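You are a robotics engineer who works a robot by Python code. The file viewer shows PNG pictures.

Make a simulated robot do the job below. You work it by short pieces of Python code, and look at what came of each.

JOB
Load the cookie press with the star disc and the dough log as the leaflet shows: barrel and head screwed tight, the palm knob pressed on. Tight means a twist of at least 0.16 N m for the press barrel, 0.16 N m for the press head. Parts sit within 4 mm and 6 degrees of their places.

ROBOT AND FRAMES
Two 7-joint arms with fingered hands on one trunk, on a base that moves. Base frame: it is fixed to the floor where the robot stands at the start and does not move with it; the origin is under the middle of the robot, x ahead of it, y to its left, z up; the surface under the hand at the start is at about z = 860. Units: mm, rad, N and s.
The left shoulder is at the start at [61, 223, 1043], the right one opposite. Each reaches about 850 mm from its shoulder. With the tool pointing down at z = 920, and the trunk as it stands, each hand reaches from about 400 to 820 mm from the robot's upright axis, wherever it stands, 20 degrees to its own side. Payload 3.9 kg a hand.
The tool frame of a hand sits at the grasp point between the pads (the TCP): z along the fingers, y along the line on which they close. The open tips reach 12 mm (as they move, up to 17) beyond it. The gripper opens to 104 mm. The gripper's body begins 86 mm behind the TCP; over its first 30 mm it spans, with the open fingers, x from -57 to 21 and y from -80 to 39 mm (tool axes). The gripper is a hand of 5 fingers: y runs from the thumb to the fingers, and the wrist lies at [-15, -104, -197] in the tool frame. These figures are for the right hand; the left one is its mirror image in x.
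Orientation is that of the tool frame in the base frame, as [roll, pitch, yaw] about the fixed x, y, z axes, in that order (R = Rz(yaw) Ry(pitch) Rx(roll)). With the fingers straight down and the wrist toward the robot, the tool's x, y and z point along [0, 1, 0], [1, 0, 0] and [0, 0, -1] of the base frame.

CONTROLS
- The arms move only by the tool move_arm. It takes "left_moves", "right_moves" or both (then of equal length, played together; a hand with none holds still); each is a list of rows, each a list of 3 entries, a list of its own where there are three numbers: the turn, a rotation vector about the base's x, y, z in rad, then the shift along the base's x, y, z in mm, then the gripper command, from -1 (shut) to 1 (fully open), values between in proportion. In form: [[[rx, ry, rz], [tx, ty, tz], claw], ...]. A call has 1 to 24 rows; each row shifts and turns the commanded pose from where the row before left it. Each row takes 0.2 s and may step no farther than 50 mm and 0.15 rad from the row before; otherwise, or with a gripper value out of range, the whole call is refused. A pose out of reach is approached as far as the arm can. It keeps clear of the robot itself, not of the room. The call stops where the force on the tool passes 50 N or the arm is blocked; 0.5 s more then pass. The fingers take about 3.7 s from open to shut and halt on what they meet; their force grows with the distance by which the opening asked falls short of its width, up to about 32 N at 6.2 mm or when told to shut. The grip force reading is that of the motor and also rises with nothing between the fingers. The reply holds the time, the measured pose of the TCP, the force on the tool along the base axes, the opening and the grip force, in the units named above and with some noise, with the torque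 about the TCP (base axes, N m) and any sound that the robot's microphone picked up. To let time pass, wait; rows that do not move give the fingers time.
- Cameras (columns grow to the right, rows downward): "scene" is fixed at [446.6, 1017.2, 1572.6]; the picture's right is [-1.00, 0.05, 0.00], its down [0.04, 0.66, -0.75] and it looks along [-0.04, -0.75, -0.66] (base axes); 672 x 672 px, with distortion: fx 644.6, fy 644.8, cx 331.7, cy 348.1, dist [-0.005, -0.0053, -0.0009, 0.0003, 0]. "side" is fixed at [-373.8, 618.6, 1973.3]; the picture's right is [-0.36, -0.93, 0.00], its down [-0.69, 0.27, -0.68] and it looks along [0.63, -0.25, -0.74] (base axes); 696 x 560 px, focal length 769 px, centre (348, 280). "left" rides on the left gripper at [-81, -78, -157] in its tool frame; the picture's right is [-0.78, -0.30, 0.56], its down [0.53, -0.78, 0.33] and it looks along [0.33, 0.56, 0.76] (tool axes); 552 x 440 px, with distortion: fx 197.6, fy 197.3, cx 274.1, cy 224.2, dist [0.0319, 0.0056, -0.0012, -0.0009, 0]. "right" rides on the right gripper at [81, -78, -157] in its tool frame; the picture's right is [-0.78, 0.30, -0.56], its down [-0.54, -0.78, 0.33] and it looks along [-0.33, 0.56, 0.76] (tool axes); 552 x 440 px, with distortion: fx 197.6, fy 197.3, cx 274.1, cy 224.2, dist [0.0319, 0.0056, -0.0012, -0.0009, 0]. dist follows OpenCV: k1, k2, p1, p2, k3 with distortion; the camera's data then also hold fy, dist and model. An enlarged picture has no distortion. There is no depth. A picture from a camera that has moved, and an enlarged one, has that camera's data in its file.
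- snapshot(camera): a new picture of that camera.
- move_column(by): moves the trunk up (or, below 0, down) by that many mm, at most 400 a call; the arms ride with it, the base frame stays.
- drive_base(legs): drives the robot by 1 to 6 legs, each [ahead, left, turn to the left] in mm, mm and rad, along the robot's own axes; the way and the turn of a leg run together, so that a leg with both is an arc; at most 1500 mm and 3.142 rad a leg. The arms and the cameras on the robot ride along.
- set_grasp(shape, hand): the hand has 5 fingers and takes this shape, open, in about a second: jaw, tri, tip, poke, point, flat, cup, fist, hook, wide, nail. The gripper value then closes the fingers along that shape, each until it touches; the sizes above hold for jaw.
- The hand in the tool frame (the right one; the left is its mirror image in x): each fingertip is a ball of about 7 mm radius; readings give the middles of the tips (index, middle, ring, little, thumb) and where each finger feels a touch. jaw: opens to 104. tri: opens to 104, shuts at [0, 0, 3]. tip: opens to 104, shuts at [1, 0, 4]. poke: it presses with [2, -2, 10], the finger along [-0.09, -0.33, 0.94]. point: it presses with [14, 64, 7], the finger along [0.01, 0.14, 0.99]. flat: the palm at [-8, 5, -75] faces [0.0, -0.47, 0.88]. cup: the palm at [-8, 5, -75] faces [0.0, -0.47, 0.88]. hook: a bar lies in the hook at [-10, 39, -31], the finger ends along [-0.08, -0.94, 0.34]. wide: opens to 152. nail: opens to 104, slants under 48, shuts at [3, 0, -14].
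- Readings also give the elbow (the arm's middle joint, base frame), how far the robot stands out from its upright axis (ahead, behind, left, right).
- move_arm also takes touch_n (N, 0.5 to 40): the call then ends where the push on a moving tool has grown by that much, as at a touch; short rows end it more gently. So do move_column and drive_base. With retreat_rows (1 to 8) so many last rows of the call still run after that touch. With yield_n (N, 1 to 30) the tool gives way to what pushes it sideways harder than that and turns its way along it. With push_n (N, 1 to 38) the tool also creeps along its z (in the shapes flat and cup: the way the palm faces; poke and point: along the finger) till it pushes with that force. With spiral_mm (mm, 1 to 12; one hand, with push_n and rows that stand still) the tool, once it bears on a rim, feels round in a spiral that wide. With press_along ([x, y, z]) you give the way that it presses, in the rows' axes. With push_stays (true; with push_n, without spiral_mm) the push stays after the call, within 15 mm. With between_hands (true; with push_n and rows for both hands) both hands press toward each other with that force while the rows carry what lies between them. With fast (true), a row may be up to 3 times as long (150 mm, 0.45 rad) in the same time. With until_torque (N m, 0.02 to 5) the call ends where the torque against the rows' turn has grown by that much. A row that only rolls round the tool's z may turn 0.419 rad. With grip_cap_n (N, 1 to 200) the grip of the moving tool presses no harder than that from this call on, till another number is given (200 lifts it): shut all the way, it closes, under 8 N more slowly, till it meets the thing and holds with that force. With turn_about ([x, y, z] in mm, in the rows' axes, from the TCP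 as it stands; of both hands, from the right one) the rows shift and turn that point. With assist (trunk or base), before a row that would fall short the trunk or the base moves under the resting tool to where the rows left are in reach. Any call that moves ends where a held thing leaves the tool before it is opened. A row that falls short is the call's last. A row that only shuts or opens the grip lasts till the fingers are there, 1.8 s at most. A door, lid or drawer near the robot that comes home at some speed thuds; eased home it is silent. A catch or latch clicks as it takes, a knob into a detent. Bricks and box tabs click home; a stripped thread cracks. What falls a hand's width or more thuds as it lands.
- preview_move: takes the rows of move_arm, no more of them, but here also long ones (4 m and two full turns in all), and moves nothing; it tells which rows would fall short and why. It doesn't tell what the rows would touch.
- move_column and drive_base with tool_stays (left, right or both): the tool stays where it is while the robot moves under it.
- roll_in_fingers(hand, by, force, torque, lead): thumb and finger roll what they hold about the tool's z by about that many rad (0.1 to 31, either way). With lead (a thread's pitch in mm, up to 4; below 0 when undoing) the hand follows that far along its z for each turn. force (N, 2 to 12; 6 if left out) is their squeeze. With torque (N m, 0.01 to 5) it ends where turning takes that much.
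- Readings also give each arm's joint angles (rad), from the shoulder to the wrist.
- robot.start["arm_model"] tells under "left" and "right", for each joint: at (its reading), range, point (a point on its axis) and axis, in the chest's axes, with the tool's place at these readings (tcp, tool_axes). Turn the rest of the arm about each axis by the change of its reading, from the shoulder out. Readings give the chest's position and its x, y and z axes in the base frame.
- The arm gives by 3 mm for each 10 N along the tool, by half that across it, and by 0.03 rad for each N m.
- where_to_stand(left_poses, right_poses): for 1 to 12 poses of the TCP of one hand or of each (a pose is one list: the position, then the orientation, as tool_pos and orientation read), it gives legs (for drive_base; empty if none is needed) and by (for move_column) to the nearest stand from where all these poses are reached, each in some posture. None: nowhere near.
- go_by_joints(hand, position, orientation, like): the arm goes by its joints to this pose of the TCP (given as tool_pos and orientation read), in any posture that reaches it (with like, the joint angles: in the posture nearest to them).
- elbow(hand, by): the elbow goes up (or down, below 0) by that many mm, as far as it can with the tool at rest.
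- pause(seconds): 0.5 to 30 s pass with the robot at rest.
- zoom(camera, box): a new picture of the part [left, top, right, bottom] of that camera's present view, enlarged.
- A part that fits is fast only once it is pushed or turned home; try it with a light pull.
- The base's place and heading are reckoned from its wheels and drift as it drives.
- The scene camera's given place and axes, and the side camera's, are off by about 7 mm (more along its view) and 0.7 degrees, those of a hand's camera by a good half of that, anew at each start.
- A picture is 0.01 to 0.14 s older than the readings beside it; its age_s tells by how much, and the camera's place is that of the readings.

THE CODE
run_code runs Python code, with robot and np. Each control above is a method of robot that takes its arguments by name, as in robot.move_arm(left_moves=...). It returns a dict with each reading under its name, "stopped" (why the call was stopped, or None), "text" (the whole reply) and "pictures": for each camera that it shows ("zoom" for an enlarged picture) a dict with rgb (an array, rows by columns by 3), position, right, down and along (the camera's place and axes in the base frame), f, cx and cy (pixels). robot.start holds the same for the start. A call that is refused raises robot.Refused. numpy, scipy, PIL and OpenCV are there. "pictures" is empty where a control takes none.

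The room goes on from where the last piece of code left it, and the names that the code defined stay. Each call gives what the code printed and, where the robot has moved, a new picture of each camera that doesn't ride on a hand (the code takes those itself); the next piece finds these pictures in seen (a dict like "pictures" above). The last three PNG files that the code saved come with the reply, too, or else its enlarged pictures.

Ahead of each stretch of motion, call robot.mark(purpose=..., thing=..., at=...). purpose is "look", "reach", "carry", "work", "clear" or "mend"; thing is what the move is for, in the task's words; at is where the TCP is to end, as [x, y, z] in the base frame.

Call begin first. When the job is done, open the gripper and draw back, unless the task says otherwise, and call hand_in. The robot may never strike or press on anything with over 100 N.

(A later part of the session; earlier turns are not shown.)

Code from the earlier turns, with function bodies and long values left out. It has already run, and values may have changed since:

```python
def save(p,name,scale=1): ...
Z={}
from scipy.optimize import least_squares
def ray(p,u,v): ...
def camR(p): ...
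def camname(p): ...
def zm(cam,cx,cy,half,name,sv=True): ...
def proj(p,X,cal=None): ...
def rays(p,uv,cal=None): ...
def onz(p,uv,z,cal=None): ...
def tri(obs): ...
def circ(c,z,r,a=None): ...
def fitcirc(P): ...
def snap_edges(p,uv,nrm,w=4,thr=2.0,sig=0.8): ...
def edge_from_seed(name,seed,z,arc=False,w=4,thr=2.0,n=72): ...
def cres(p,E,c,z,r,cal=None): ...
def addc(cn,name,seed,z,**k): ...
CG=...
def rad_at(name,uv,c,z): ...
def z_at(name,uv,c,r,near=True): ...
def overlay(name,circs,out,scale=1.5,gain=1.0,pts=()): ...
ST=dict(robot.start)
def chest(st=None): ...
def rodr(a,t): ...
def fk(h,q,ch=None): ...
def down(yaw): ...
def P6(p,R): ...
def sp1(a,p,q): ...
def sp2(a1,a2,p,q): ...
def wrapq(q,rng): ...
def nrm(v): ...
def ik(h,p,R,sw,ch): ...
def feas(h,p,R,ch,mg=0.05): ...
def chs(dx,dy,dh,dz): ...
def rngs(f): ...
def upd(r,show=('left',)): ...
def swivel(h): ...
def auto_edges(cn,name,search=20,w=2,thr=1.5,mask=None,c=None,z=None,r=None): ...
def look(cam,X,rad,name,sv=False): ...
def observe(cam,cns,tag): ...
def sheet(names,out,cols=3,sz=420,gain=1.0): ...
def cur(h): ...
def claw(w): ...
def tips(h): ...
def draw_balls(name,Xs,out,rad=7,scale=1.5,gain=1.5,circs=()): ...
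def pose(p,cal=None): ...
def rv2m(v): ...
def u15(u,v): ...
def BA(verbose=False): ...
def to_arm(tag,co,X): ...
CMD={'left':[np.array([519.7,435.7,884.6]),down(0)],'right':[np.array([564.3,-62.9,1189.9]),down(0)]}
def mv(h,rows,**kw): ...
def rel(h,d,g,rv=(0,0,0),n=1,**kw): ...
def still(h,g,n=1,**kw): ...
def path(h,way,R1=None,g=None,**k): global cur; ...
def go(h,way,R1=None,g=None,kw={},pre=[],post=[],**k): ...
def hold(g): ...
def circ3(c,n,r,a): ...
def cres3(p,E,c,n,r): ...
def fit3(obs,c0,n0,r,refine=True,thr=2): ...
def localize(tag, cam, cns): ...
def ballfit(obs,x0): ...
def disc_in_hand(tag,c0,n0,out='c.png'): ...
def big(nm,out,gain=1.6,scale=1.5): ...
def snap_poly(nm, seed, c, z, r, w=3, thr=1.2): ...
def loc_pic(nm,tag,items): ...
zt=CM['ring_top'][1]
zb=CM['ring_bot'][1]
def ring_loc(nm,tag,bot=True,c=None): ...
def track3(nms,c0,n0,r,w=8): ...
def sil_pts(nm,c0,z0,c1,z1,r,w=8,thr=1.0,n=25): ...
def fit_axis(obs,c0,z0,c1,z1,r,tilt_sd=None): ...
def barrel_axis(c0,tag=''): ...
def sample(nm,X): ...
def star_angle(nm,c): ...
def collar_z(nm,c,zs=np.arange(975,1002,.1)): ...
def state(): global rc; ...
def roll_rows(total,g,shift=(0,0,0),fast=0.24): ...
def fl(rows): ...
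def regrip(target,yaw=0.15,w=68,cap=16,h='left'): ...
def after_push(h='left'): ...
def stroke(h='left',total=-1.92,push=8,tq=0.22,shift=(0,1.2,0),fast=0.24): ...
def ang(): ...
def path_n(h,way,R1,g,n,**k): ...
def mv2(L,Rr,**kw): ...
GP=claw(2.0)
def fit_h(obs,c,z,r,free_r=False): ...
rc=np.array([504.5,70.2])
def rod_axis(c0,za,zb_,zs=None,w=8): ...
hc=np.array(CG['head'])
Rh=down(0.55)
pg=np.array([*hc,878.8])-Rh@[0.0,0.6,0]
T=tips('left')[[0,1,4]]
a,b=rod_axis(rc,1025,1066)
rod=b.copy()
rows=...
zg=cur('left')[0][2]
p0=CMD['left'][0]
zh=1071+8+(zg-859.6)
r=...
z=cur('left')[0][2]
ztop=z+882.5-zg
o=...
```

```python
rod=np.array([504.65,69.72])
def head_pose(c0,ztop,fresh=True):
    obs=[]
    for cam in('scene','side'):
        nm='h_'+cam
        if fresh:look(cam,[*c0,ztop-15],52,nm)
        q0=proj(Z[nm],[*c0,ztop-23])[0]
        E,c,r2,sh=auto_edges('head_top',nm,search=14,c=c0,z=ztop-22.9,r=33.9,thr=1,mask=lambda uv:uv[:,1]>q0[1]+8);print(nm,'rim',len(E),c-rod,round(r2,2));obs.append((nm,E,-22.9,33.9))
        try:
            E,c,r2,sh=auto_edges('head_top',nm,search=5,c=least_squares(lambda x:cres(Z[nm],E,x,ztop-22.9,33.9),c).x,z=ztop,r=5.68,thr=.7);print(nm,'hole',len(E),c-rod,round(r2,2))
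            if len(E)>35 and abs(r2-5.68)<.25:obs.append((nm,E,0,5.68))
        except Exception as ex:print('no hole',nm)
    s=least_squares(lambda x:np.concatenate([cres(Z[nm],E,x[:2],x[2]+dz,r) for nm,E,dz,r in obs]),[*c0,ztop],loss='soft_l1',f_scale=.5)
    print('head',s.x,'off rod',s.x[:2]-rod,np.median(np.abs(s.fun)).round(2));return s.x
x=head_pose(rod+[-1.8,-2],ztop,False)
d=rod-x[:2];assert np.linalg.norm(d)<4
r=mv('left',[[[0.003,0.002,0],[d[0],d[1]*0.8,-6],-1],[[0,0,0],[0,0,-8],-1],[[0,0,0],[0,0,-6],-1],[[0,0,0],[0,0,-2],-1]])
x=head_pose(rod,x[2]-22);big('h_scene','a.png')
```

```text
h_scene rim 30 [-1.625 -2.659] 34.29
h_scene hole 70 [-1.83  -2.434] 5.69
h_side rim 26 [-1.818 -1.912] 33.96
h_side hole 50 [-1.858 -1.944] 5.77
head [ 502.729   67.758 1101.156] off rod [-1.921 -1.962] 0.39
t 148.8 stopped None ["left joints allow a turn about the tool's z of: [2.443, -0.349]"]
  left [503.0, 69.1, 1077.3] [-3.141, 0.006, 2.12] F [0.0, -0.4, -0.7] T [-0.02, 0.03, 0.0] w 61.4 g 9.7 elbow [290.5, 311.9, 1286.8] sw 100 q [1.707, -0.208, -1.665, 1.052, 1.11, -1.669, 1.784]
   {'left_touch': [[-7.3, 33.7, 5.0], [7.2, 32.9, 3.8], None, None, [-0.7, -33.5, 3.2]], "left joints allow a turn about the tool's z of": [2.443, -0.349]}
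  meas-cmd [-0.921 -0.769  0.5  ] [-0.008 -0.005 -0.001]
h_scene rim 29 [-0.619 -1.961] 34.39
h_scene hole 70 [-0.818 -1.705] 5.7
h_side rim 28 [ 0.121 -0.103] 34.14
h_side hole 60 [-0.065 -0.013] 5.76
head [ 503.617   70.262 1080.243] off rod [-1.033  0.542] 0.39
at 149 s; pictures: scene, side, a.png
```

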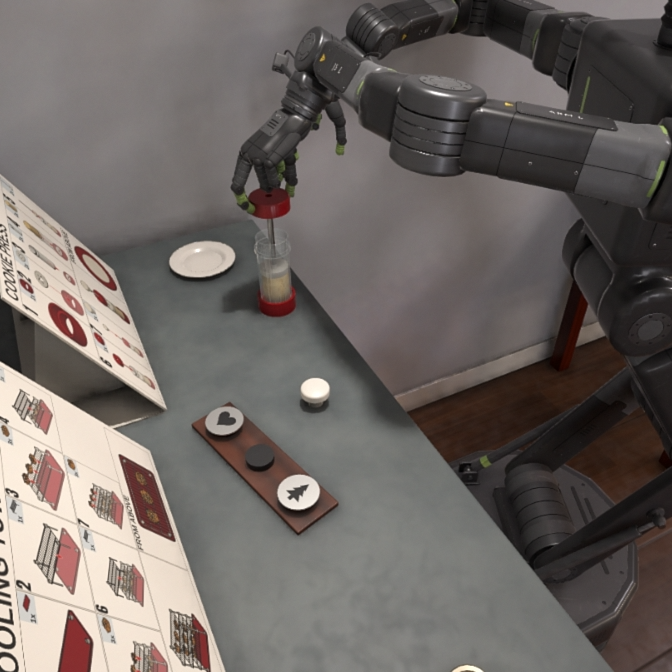

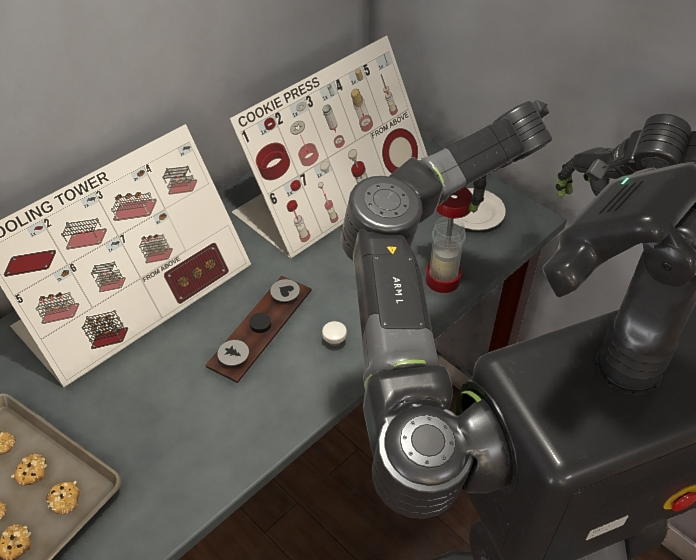

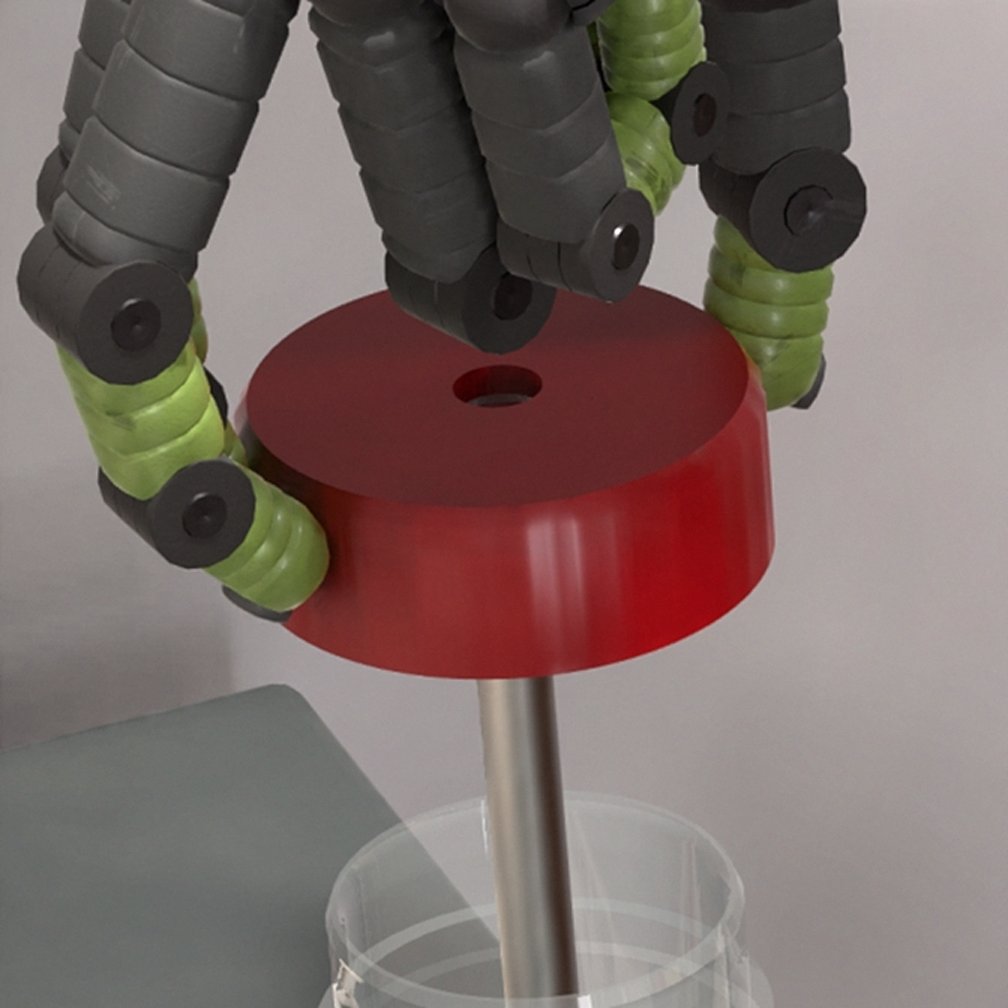

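```python
rows=[[[0,0,0],[0.8,-0.3,-2.5],-1]]+[[[0,0,0],[0,0,-2.5],-1]]*3+[[[0,0,0],[0,0.05,-5],-1]]*8+[[[0,0,0],[0,0,-2],-1]]*10
r=mv('left',rows,touch_n=3)
z=cur('left')[0][2];x=head_pose(rod,z+3.3)
look('scene',[*rc,985],125,'b_sc');big('b_sc','a.png');look('left',[*rc,1040],55,'h_L');big('h_L','b.png')
```

```text
t 153.3 stopped stopped in row 20 (left hand): the force on the tool changed by as much as was asked; the commanded pose now lies on the row's line, as far along as the tool got ["left joints allow a turn about the tool's z of: [2.443, -0.349]", "stopped in row 20 (left hand): the force on the tool changed by as much as was asked; the commanded pose now lies on the row's line, as far along as the tool got"]
  left [504.2, 71.5, 1016.4] [-3.141, 0.004, 2.12] F [-0.5, -1.6, 2.3] T [0.0, 0.01, -0.01] w 61.4 g 10.3 elbow [291.4, 313.6, 1237.6] sw 94 q [1.56, -0.206, -1.648, 1.047, 0.967, -1.648, 1.805]
   {'left_touch': [[-6.5, 32.7, 4.1], [7.0, 33.9, 4.5], None, None, [0.3, -33.9, 3.4]], "left joints allow a turn about the tool's z of": [2.443, -0.349]}
  meas-cmd [-0.521  1.531  9.6  ] [-0.007 -0.004 -0.001]
h_scene rim 28 [0.008 1.228] 33.81
h_scene hole 45 [0.026 0.801] 5.68
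h_side rim 26 [0.27  1.423] 33.99
h_side hole 34 [0.795 2.016] 5.94
head [ 504.576   71.267 1020.049] off rod [-0.074  1.547] 0.34
at 153 s; pictures: scene, side, a.png, b.png
```

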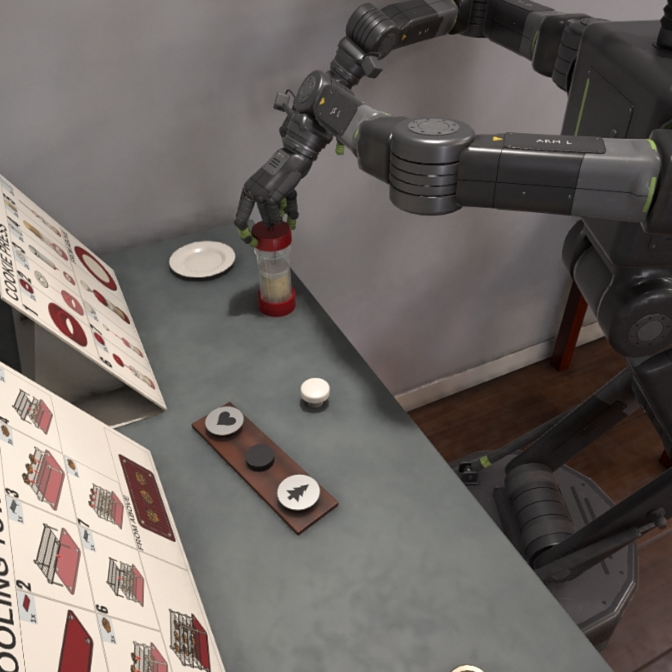

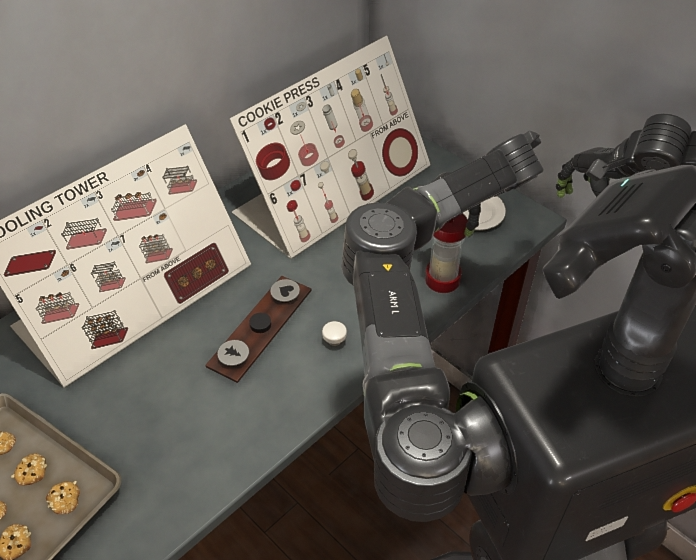

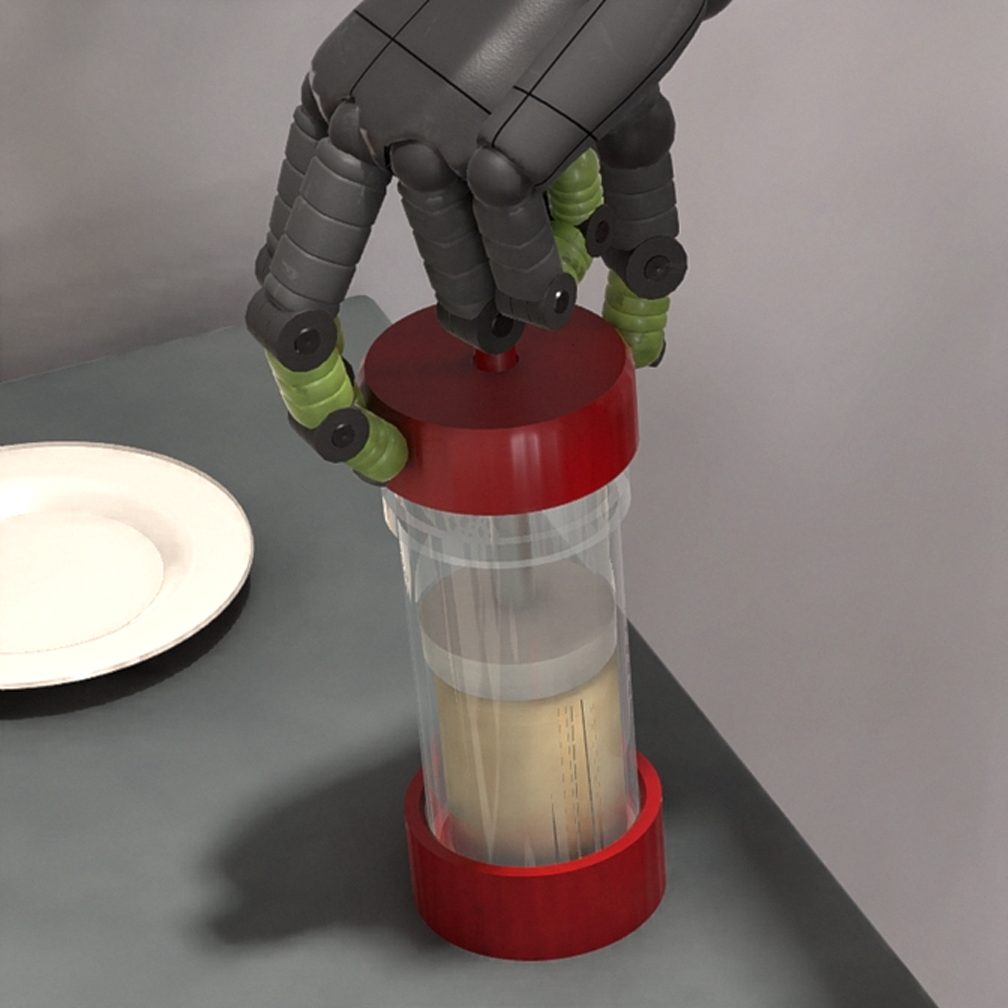

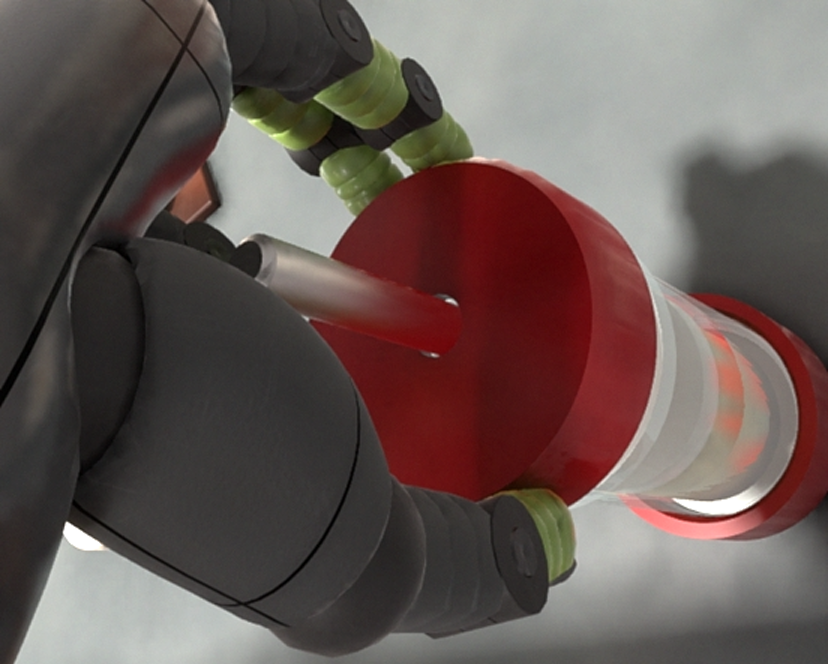

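```python
CMD['left']=[np.array([504.7,70.0,1016.4]),rv2m(np.array([0.003,0.002,0]))@Rh]
robot.mark(purpose='work',thing='press head',at=[503,70,1007])
def ring_now():
    global rc
    cs=[]
    for cam in('scene','side'):
        nm='r_'+cam;look(cam,[*rc,875],55,nm);q0=proj(Z[nm],[*rc,zb])[0]
        E,cc,r2,sh=auto_edges('ring_bot',nm,search=26,c=np.array(rc),z=zb,r=33.93,thr=1.0,mask=lambda uv:uv[:,1]>q0[1]+12)
        if len(E)>20 and abs(r2-33.95)<.4:cs.append(least_squares(lambda x:cres(Z[nm],E,x,zb,33.93),cc).x)
    print('ring',cs);rc=np.mean(cs,0);return rc
def hstate():
    global rod
    rod=ring_now();z=cur('left')[0][2]
    return head_pose(rc,z+3.6)
r=mv('left',[hold(-1)]+roll_rows(-2.32,-1,(-2.0,0,0),0.2),push_n=8,until_torque=0.22,grip_cap_n=16)
x=hstate();big('h_scene','a.png');big('h_side','b.png')
```

```text
t 156.6 stopped None ["left joints allow a turn about the tool's z of: [0.175, -2.618]"]
  left [501.5, 71.4, 1014.1] [3.14, -0.002, -0.188] F [-1.3, 1.5, 6.9] T [0.04, 0.01, 0.08] w 60.0 g 16.2 elbow [300.0, 361.0, 1198.4] sw 72 q [1.417, -0.049, -1.288, 0.726, 1.81, -1.304, -1.077]
   {'left_touch': [[-6.7, 32.3, 4.1], [7.1, 33.1, 4.4], None, None, [0.5, -33.6, 2.7]], "left joints allow a turn about the tool's z of": [0.175, -2.618]}
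  meas-cmd [-1.2  1.4 -2.3] [-0.001  0.002  0.011]
ring [array([504.072,  72.767]), array([504.074,  72.794])]
h_scene rim 33 [ 0.229 -1.586] 34.05
h_scene hole 29 [ 0.213 -1.829] 5.8
h_side rim 33 [ 0.746 -0.649] 34.01
h_side hole 48 [ 0.426 -0.798] 5.57
head [ 504.18    72.313 1018.236] off rod [ 0.107 -0.468] 0.31
at 157 s; pictures: scene, side, a.png, b.png
```

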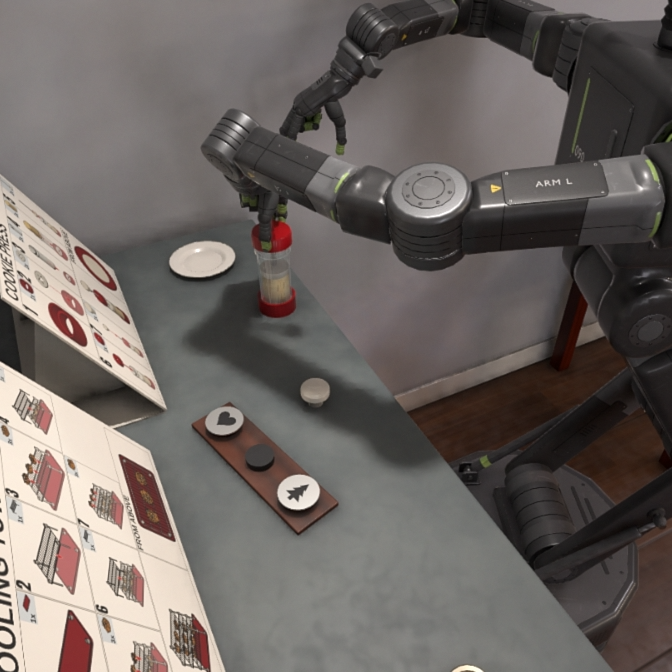

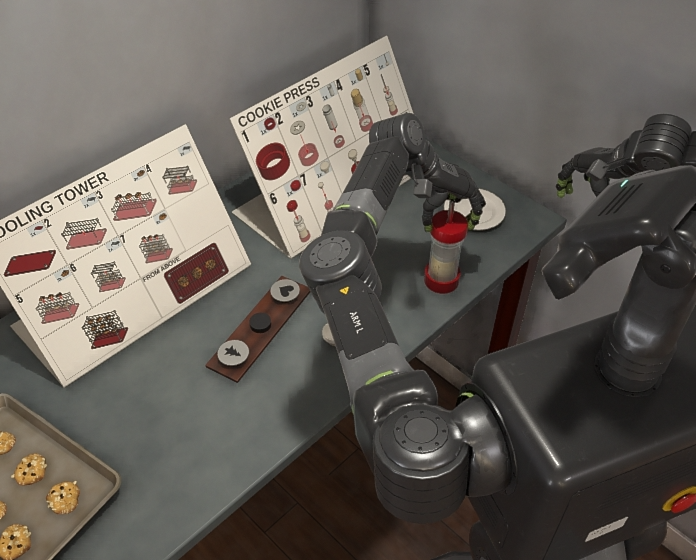

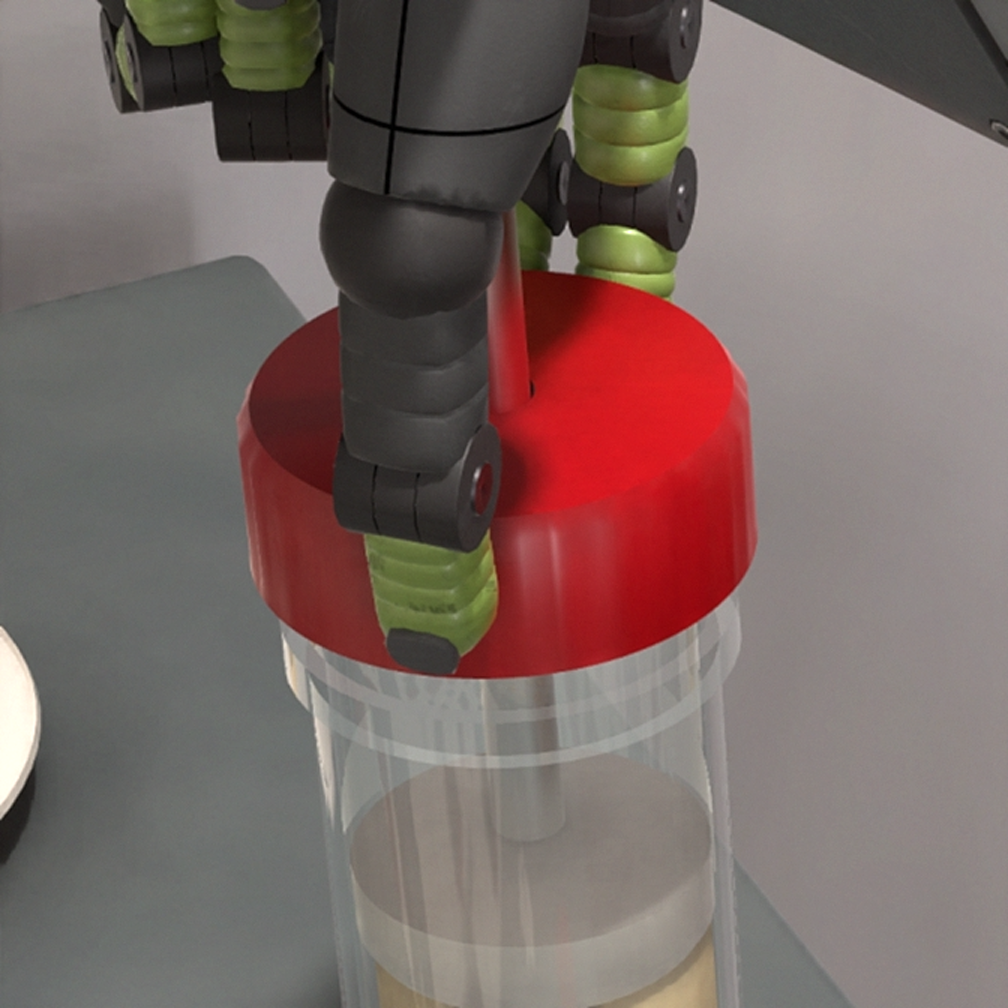

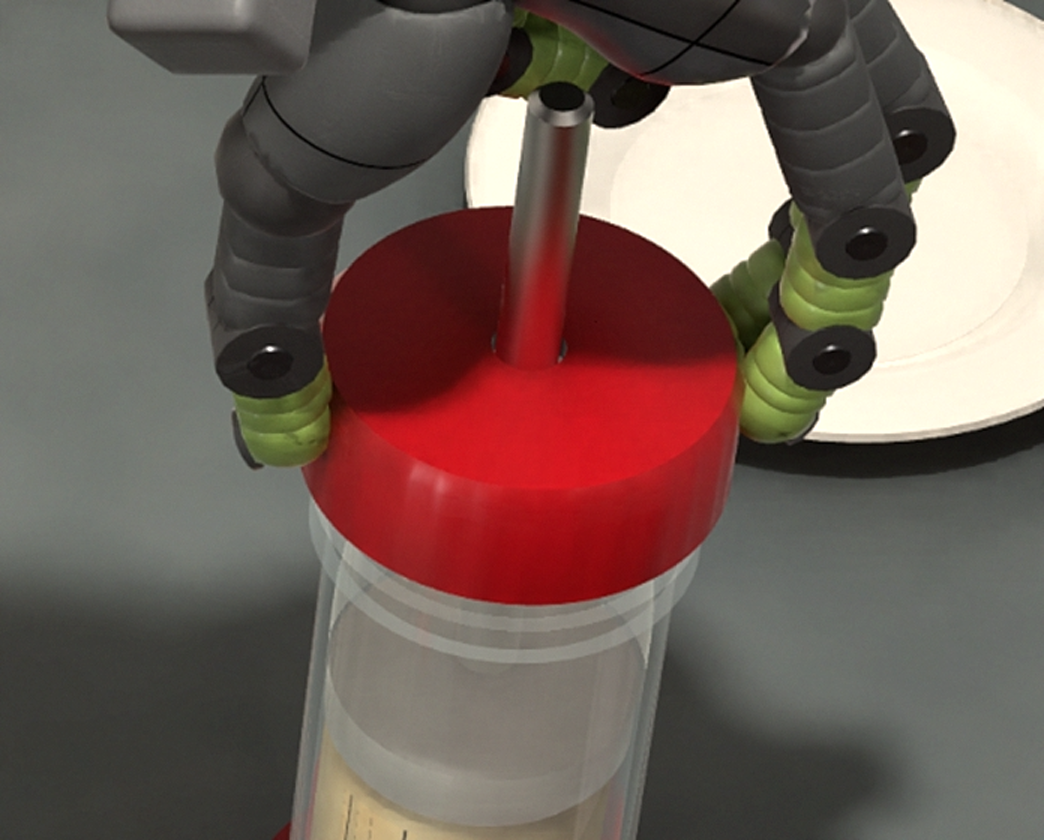

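```python
def head_cycle(push=10,cap=18):
    global x
    after_push()
    r=regrip([*(rc+[0.0,-1.2]),x[2]-2.6],yaw=0.55,w=81,cap=cap);assert not r['stopped']
    assert all(r['left_touch'][i] is not None for i in(0,1,4))
    r=mv('left',[hold(-1)]+roll_rows(-2.32,-1,(-1.5,-0.3,0),0.23),push_n=push,until_torque=0.24)
    x0=x;x=hstate();print('advance',x0[2]-x[2]);return r,x0[2]-x[2]
for k in range(2):
    r,adv=head_cycle()
    if r['stopped'] or adv<0.8:break
big('h_scene','a.png');big('h_side','b.png')
```

```text
t 162.5 stopped None ["left joints allow a turn about the tool's z of: [2.443, -0.349]"]
  left [503.1, 72.6, 1015.0] [-3.14, 0.004, 2.127] F [-0.2, -0.3, -0.1] T [-0.01, -0.01, 0.09] w 59.0 g 17.8 elbow [292.8, 315.9, 1221.5] sw 88 q [1.51, -0.194, -1.578, 1.063, 0.883, -1.688, 1.789]
   {'left_mean force': [0.21, 0.11, 0.1], 'left_touch': [[-7.3, 32.2, 3.9], [6.7, 31.7, 4.6], None, None, [0.3, -34.1, 3.4]], "left joints allow a turn about the tool's z of": [2.443, -0.349]}
  meas-cmd [-0.973  1.019 -0.636] [-0.004 -0.001  0.006]
t 165.4 stopped None ["left joints allow a turn about the tool's z of: [0.175, -2.618]"]
  left [501.6, 71.1, 1011.0] [3.136, -0.002, -0.191] F [1.3, -0.9, 9.8] T [0.07, -0.04, 0.09] w 58.2 g 17.8 elbow [298.1, 360.7, 1192.3] sw 70 q [1.401, -0.054, -1.257, 0.717, 1.78, -1.316, -1.086]
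   {'left_touch': [[-7.3, 32.9, 3.3], [7.3, 32.3, 3.6], None, None, [1.3, -34.1, 3.0]], "left joints allow a turn about the tool's z of": [0.175, -2.618]}
  meas-cmd [-0.973 -0.181 -4.636] [-0.006 -0.001  0.008]
ring [array([504.093,  72.737]), array([504.089,  72.788])]
h_scene rim 29 [ 0.163 -3.955] 34.1
h_scene hole 33 [ 0.229 -4.104] 5.82
h_side rim 33 [ 1.851 -1.262] 34.0
h_side hole 49 [ 1.531 -1.431] 5.48
head [ 503.936   72.584 1016.793] off rod [-0.155 -0.179] 0.3
advance 1.4432620862141903
t 171.1 stopped None ["left joints allow a turn about the tool's z of: [2.443, -0.349]"]
  left [503.6, 72.7, 1011.3] [3.139, 0.0, 2.123] F [0.1, 1.0, 0.6] T [0.0, 0.01, 0.05] w 60.7 g 17.8 elbow [293.8, 315.7, 1209.8] sw 84 q [1.471, -0.199, -1.527, 1.058, 0.815, -1.716, 1.761]
   {'left_mean force': [0.56, 0.4, 0.09], 'left_touch': [[-8.1, 31.1, 3.7], [8.2, 30.8, 4.2], None, None, [0.0, -35.7, 2.3]], "left joints allow a turn about the tool's z of": [2.443, -0.349]}
  meas-cmd [-0.491  1.137 -2.893] [ 0.001 -0.002  0.002]
t 174.1 stopped None ["left joints allow a turn about the tool's z of: [0.175, -2.618]"]
  left [499.5, 69.8, 1009.4] [3.136, 0.0, -0.197] F [1.2, -2.7, 8.9] T [0.15, -0.07, 0.02] w 60.1 g 17.3 elbow [297.9, 359.5, 1188.7] sw 68 q [1.388, -0.061, -1.227, 0.714, 1.751, -1.328, -1.089]
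   {'left_touch': [[-7.2, 31.3, 3.3], [8.2, 30.6, 3.7], None, None, [-0.1, -35.8, 2.9]], "left joints allow a turn about the tool's z of": [0.175, -2.618]}
  meas-cmd [-3.091 -1.463 -4.793] [-0.005  0.001  0.002]
ring [array([502.361,  72.309]), array([502.408,  72.365])]
h_scene rim 29 [ 0.344 -3.303] 34.05
h_scene hole 32 [ 0.483 -3.842] 5.93
h_side rim 31 [ 2.261 -0.506] 34.0
h_side hole 47 [ 2.431 -0.588] 5.87
head [ 502.412   73.222 1015.524] off rod [0.028 0.884] 0.19
advance 1.2686041180479606
at 174 s; pictures: scene, side, a.png, b.png
```

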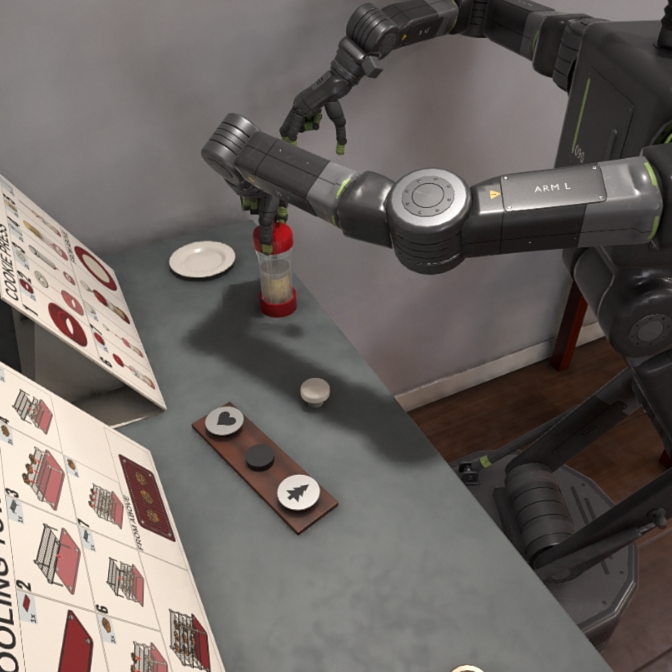

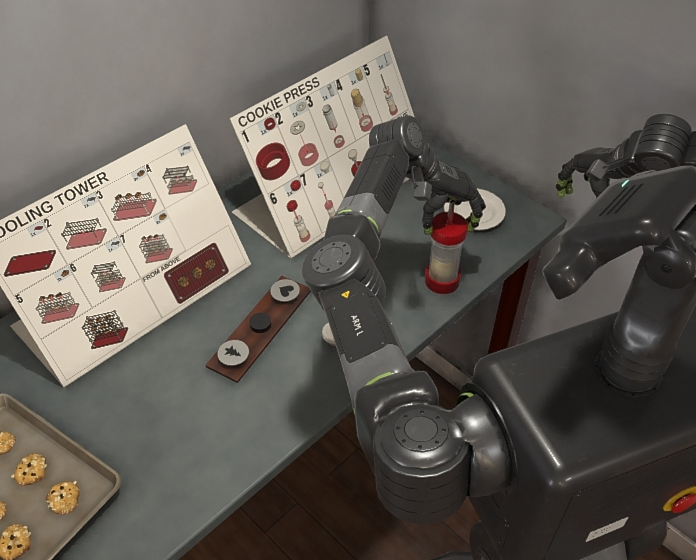

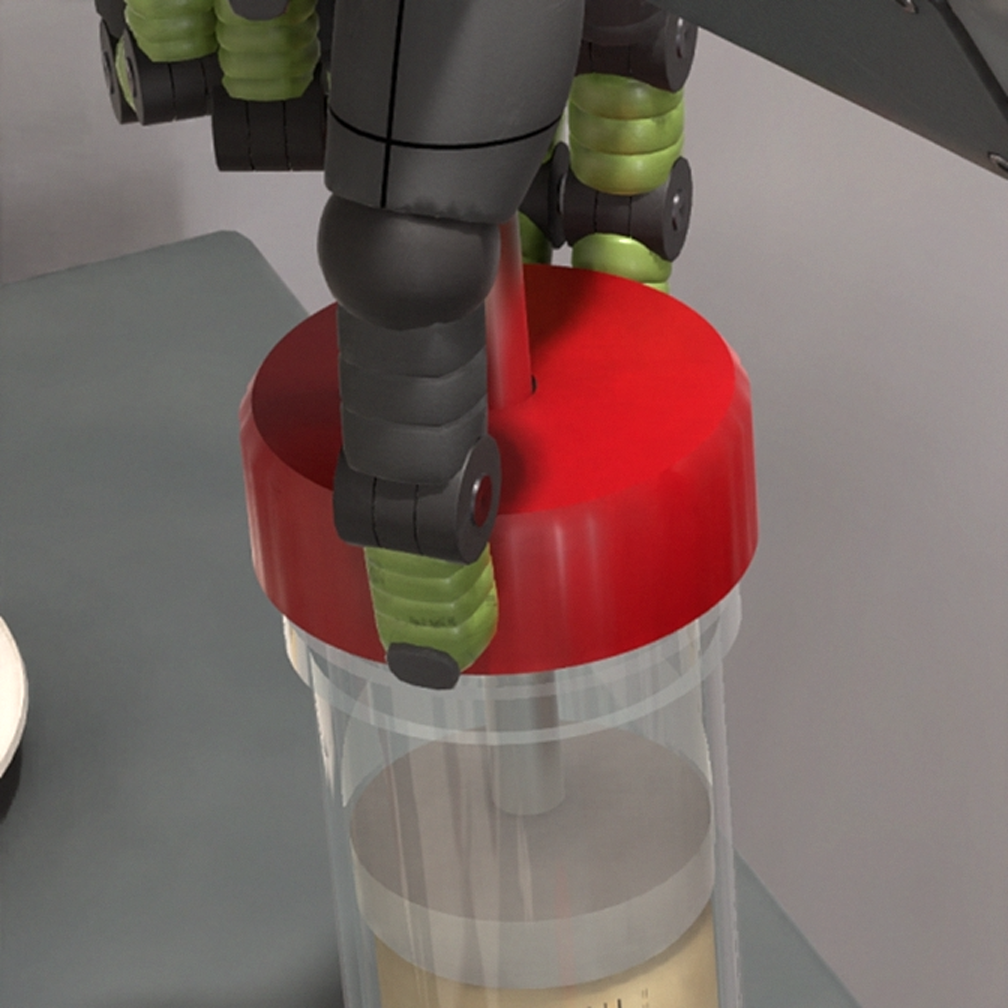

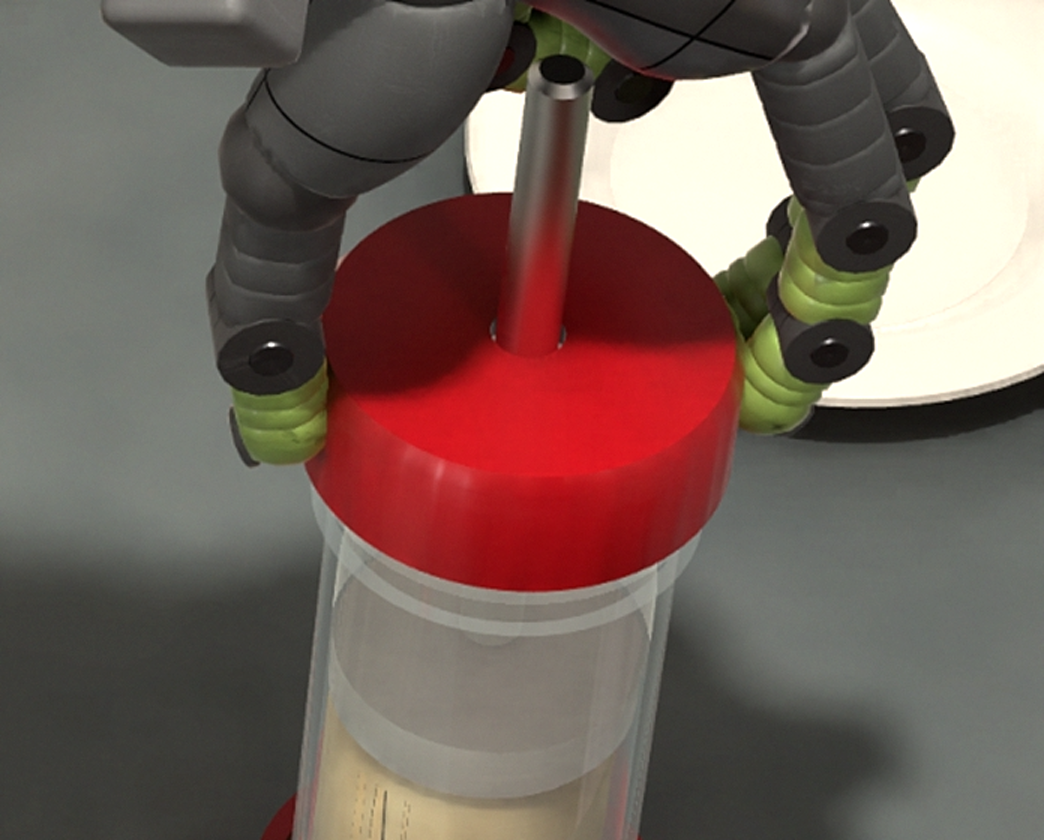

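```python
def hstate():
    global rod
    rod=ring_now();return head_pose(rc,x[2]-1.0)
def head_cycle(push=10,cap=18):
    global x
    after_push()
    r=regrip([*(rc+[0.6,-1.0]),x[2]-1.4],yaw=0.55,w=81,cap=cap);assert not r['stopped']
    assert all(r['left_touch'][i] is not None for i in(0,1,4))
    r=mv('left',[hold(-1)]+roll_rows(-2.32,-1,(-1.0,0,0),0.23),push_n=push,until_torque=0.24)
    x0=x;x=hstate();print('advance',x0[2]-x[2]);return r,x0[2]-x[2]
for k in range(2):
    r,adv=head_cycle()
    if r['stopped'] or adv<0.8:break
big('h_scene','a.png');big('h_side','b.png')
```

```text
t 179.3 stopped None ["left joints allow a turn about the tool's z of: [2.443, -0.349]"]
  left [501.6, 72.2, 1009.4] [3.14, 0.005, 2.124] F [-0.2, -0.7, 0.5] T [0.01, -0.04, 0.01] w 59.7 g 18.2 elbow [292.5, 312.4, 1210.9] sw 86 q [1.484, -0.197, -1.552, 1.063, 0.84, -1.703, 1.778]
   {'left_mean force': [-0.46, -0.1, 0.17], 'left_touch': [[-7.5, 32.7, 3.9], [7.5, 33.6, 3.6], None, None, [-0.8, -33.4, 3.0]], "left joints allow a turn about the tool's z of": [2.443, -0.349]}
  meas-cmd [-1.385  0.863 -4.724] [-0.003 -0.004  0.003]
t 182.4 stopped None ["left joints allow a turn about the tool's z of: [0.175, -2.618]"]
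  left [501.1, 72.6, 1006.7] [3.136, 0.005, -0.192] F [-1.5, 0.6, 11.1] T [-0.13, -0.04, 0.05] w 58.5 g 18.0 elbow [299.4, 360.4, 1188.5] sw 68 q [1.389, -0.058, -1.243, 0.712, 1.766, -1.319, -1.091]
   {'left_touch': [[-7.2, 33.4, 4.4], [7.5, 32.7, 4.1], None, None, [-1.0, -33.4, 3.7]], "left joints allow a turn about the tool's z of": [0.175, -2.618]}
  meas-cmd [-0.885  1.263 -7.424] [-0.005  0.006  0.007]
ring [array([502.543,  72.268]), array([502.523,  72.28 ])]
h_scene rim 30 [0.097 0.463] 33.99
h_scene hole 28 [-0.328  0.833] 5.34
h_side rim 33 [-0.426  0.155] 33.89
h_side hole 47 [-0.308  0.076] 5.86
head [ 502.619   72.1   1013.978] off rod [ 0.086 -0.174] 0.33
advance 1.5460278724395948
t 188.2 stopped None ["left joints allow a turn about the tool's z of: [2.443, -0.349]"]
  left [502.8, 72.4, 1009.6] [-3.139, -0.001, 2.125] F [-1.7, -0.3, 0.0] T [-0.02, 0.06, 0.0] w 60.1 g 18.0 elbow [291.8, 314.5, 1219.6] sw 88 q [1.501, -0.201, -1.576, 1.051, 0.874, -1.686, 1.78]
   {'left_mean force': [-0.55, -0.46, 0.11], 'left_touch': [[-7.3, 33.4, 3.7], [7.6, 33.1, 3.9], None, None, [0.7, -33.0, 3.5]], "left joints allow a turn about the tool's z of": [2.443, -0.349]}
  meas-cmd [-0.333  1.126 -2.978] [-0.001  0.003  0.004]
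t 191.4 stopped None ["left joints allow a turn about the tool's z of: [0.175, -2.618]"]
  left [502.5, 71.0, 1008.6] [3.141, 0.003, -0.194] F [-0.8, 1.7, 8.9] T [-0.05, -0.01, 0.01] w 59.8 g 18.1 elbow [299.2, 358.2, 1192.2] sw 69 q [1.4, -0.066, -1.258, 0.695, 1.778, -1.321, -1.096]
   {'left_touch': [[-6.8, 32.6, 3.5], [7.6, 32.4, 3.7], None, None, [-0.1, -34.3, 3.7]], "left joints allow a turn about the tool's z of": [0.175, -2.618]}
  meas-cmd [ 0.367 -0.274 -3.978] [0.    0.003 0.005]
ring [array([502.917,  72.631]), array([502.904,  72.658])]
h_scene rim 30 [0.127 0.351] 33.95
h_scene hole 38 [0.384 0.087] 6.03
h_side rim 32 [-0.243  0.067] 33.95
h_side hole 47 [-0.184  0.015] 5.83
head [ 503.023   72.47  1012.551] off rod [ 0.112 -0.174] 0.26
advance 1.4272886436461931
at 191 s; pictures: scene, side, a.png, b.png
```

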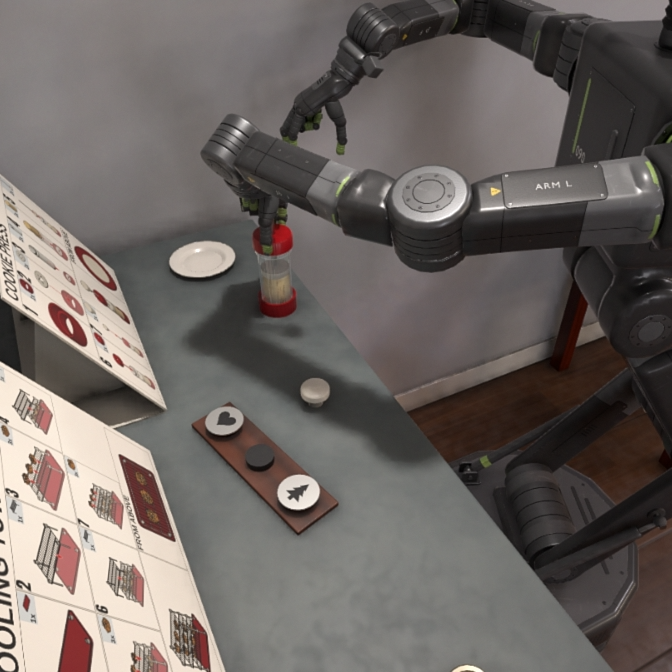

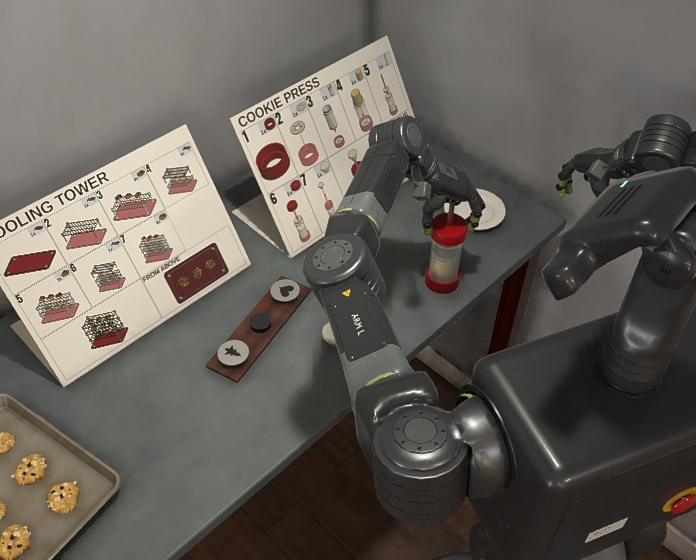

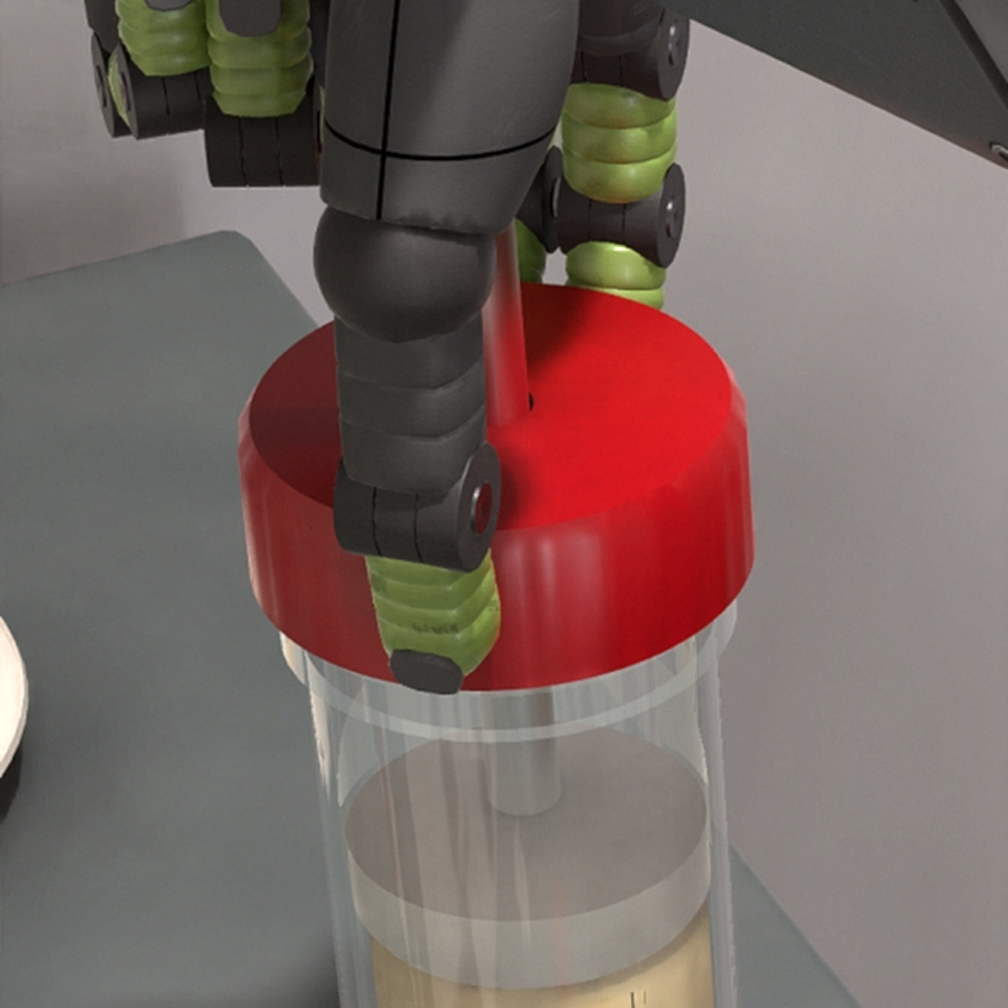

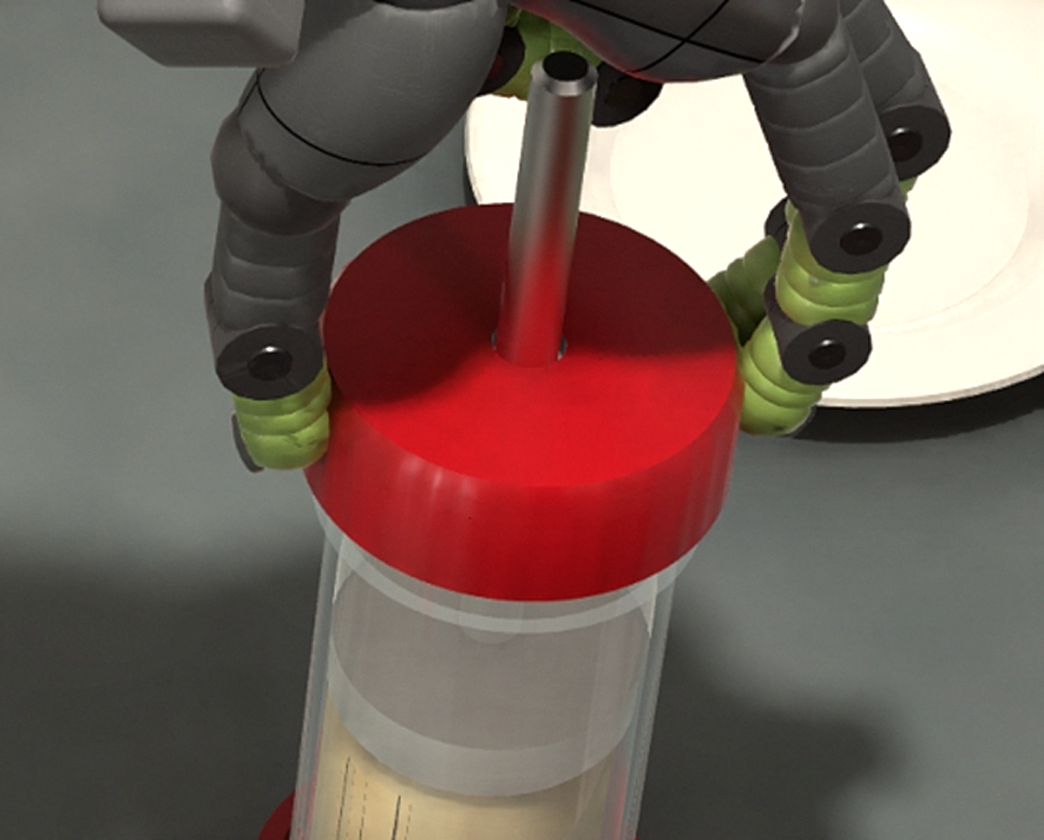

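```python
after_push()
r=regrip([*(rc+[0.4,-1.0]),x[2]-0.2],yaw=0.55,w=81,cap=30);assert not r['stopped']
assert all(r['left_touch'][i] is not None for i in(0,1,4)) and x[2]-cur('left')[0][2]>0.5
rows=[hold(-1)]*3+[[[0,0,-0.11],[-0.04,0,0],-1]]*21
r=mv('left',rows,push_n=26,until_torque=0.26)
x0=x;x=hstate();print('advance',x0[2]-x[2]);big('h_scene','a.png');big('h_side','b.png')
```

```text
t 197.1 stopped None ["left joints allow a turn about the tool's z of: [2.443, -0.349]"]
  left [501.5, 73.2, 1009.4] [-3.139, 0.009, 2.123] F [1.6, 0.7, 0.4] T [-0.03, 0.0, 0.01] w 54.7 g 30.0 elbow [293.8, 318.6, 1213.6] sw 86 q [1.487, -0.19, -1.562, 1.072, 0.852, -1.693, 1.787]
   {'left_mean force': [0.71, -0.04, 0.26], 'left_touch': [[-7.9, 31.4, 4.0], [8.6, 31.3, 4.4], None, None, [0.1, -34.9, 2.4]], "left joints allow a turn about the tool's z of": [2.443, -0.349]}
  meas-cmd [-1.81   1.556 -2.951] [-0.009 -0.003  0.002]
t 200.7 stopped stopped in row 14 (left hand): the torque grew by the amount asked; the commanded pose is now the measured one ["left joints allow a turn about the tool's z of: [1.396, -1.396]", 'stopped in row 14 (left hand): the torque grew by the amount asked; the commanded pose is now the measured one']
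  left [505.3, 70.5, 1007.3] [3.132, 0.008, 1.0] F [-2.5, 1.9, 5.3] T [0.03, 0.16, -0.02] w 52.1 g 30.4 elbow [301.6, 420.2, 1203.9] sw 84 q [1.452, 0.129, -1.515, 1.353, 1.016, -1.068, 0.761]
   {'left_touch': [[-8.0, 30.8, 3.8], [8.1, 30.3, 2.9], None, None, [-1.1, -36.0, 2.7]], "left joints allow a turn about the tool's z of": [1.396, -1.396]}
  meas-cmd [ 2.83  -1.144 -5.051] [-0.013  0.004  1.189]
ring [array([503.434,  71.744]), array([503.546,  71.919])]
h_scene rim 31 [ 0.931 -1.666] 33.97
h_scene hole 47 [ 0.892 -1.832] 5.72
h_side rim 30 [ 1.286 -0.867] 33.98
h_side hole 24 [ 2.682 -2.347] 5.74
head [ 504.28    71.275 1012.229] off rod [ 0.79  -0.557] 0.39
advance 0.3219507932869874
at 201 s; pictures: scene, side, a.png, b.png
```

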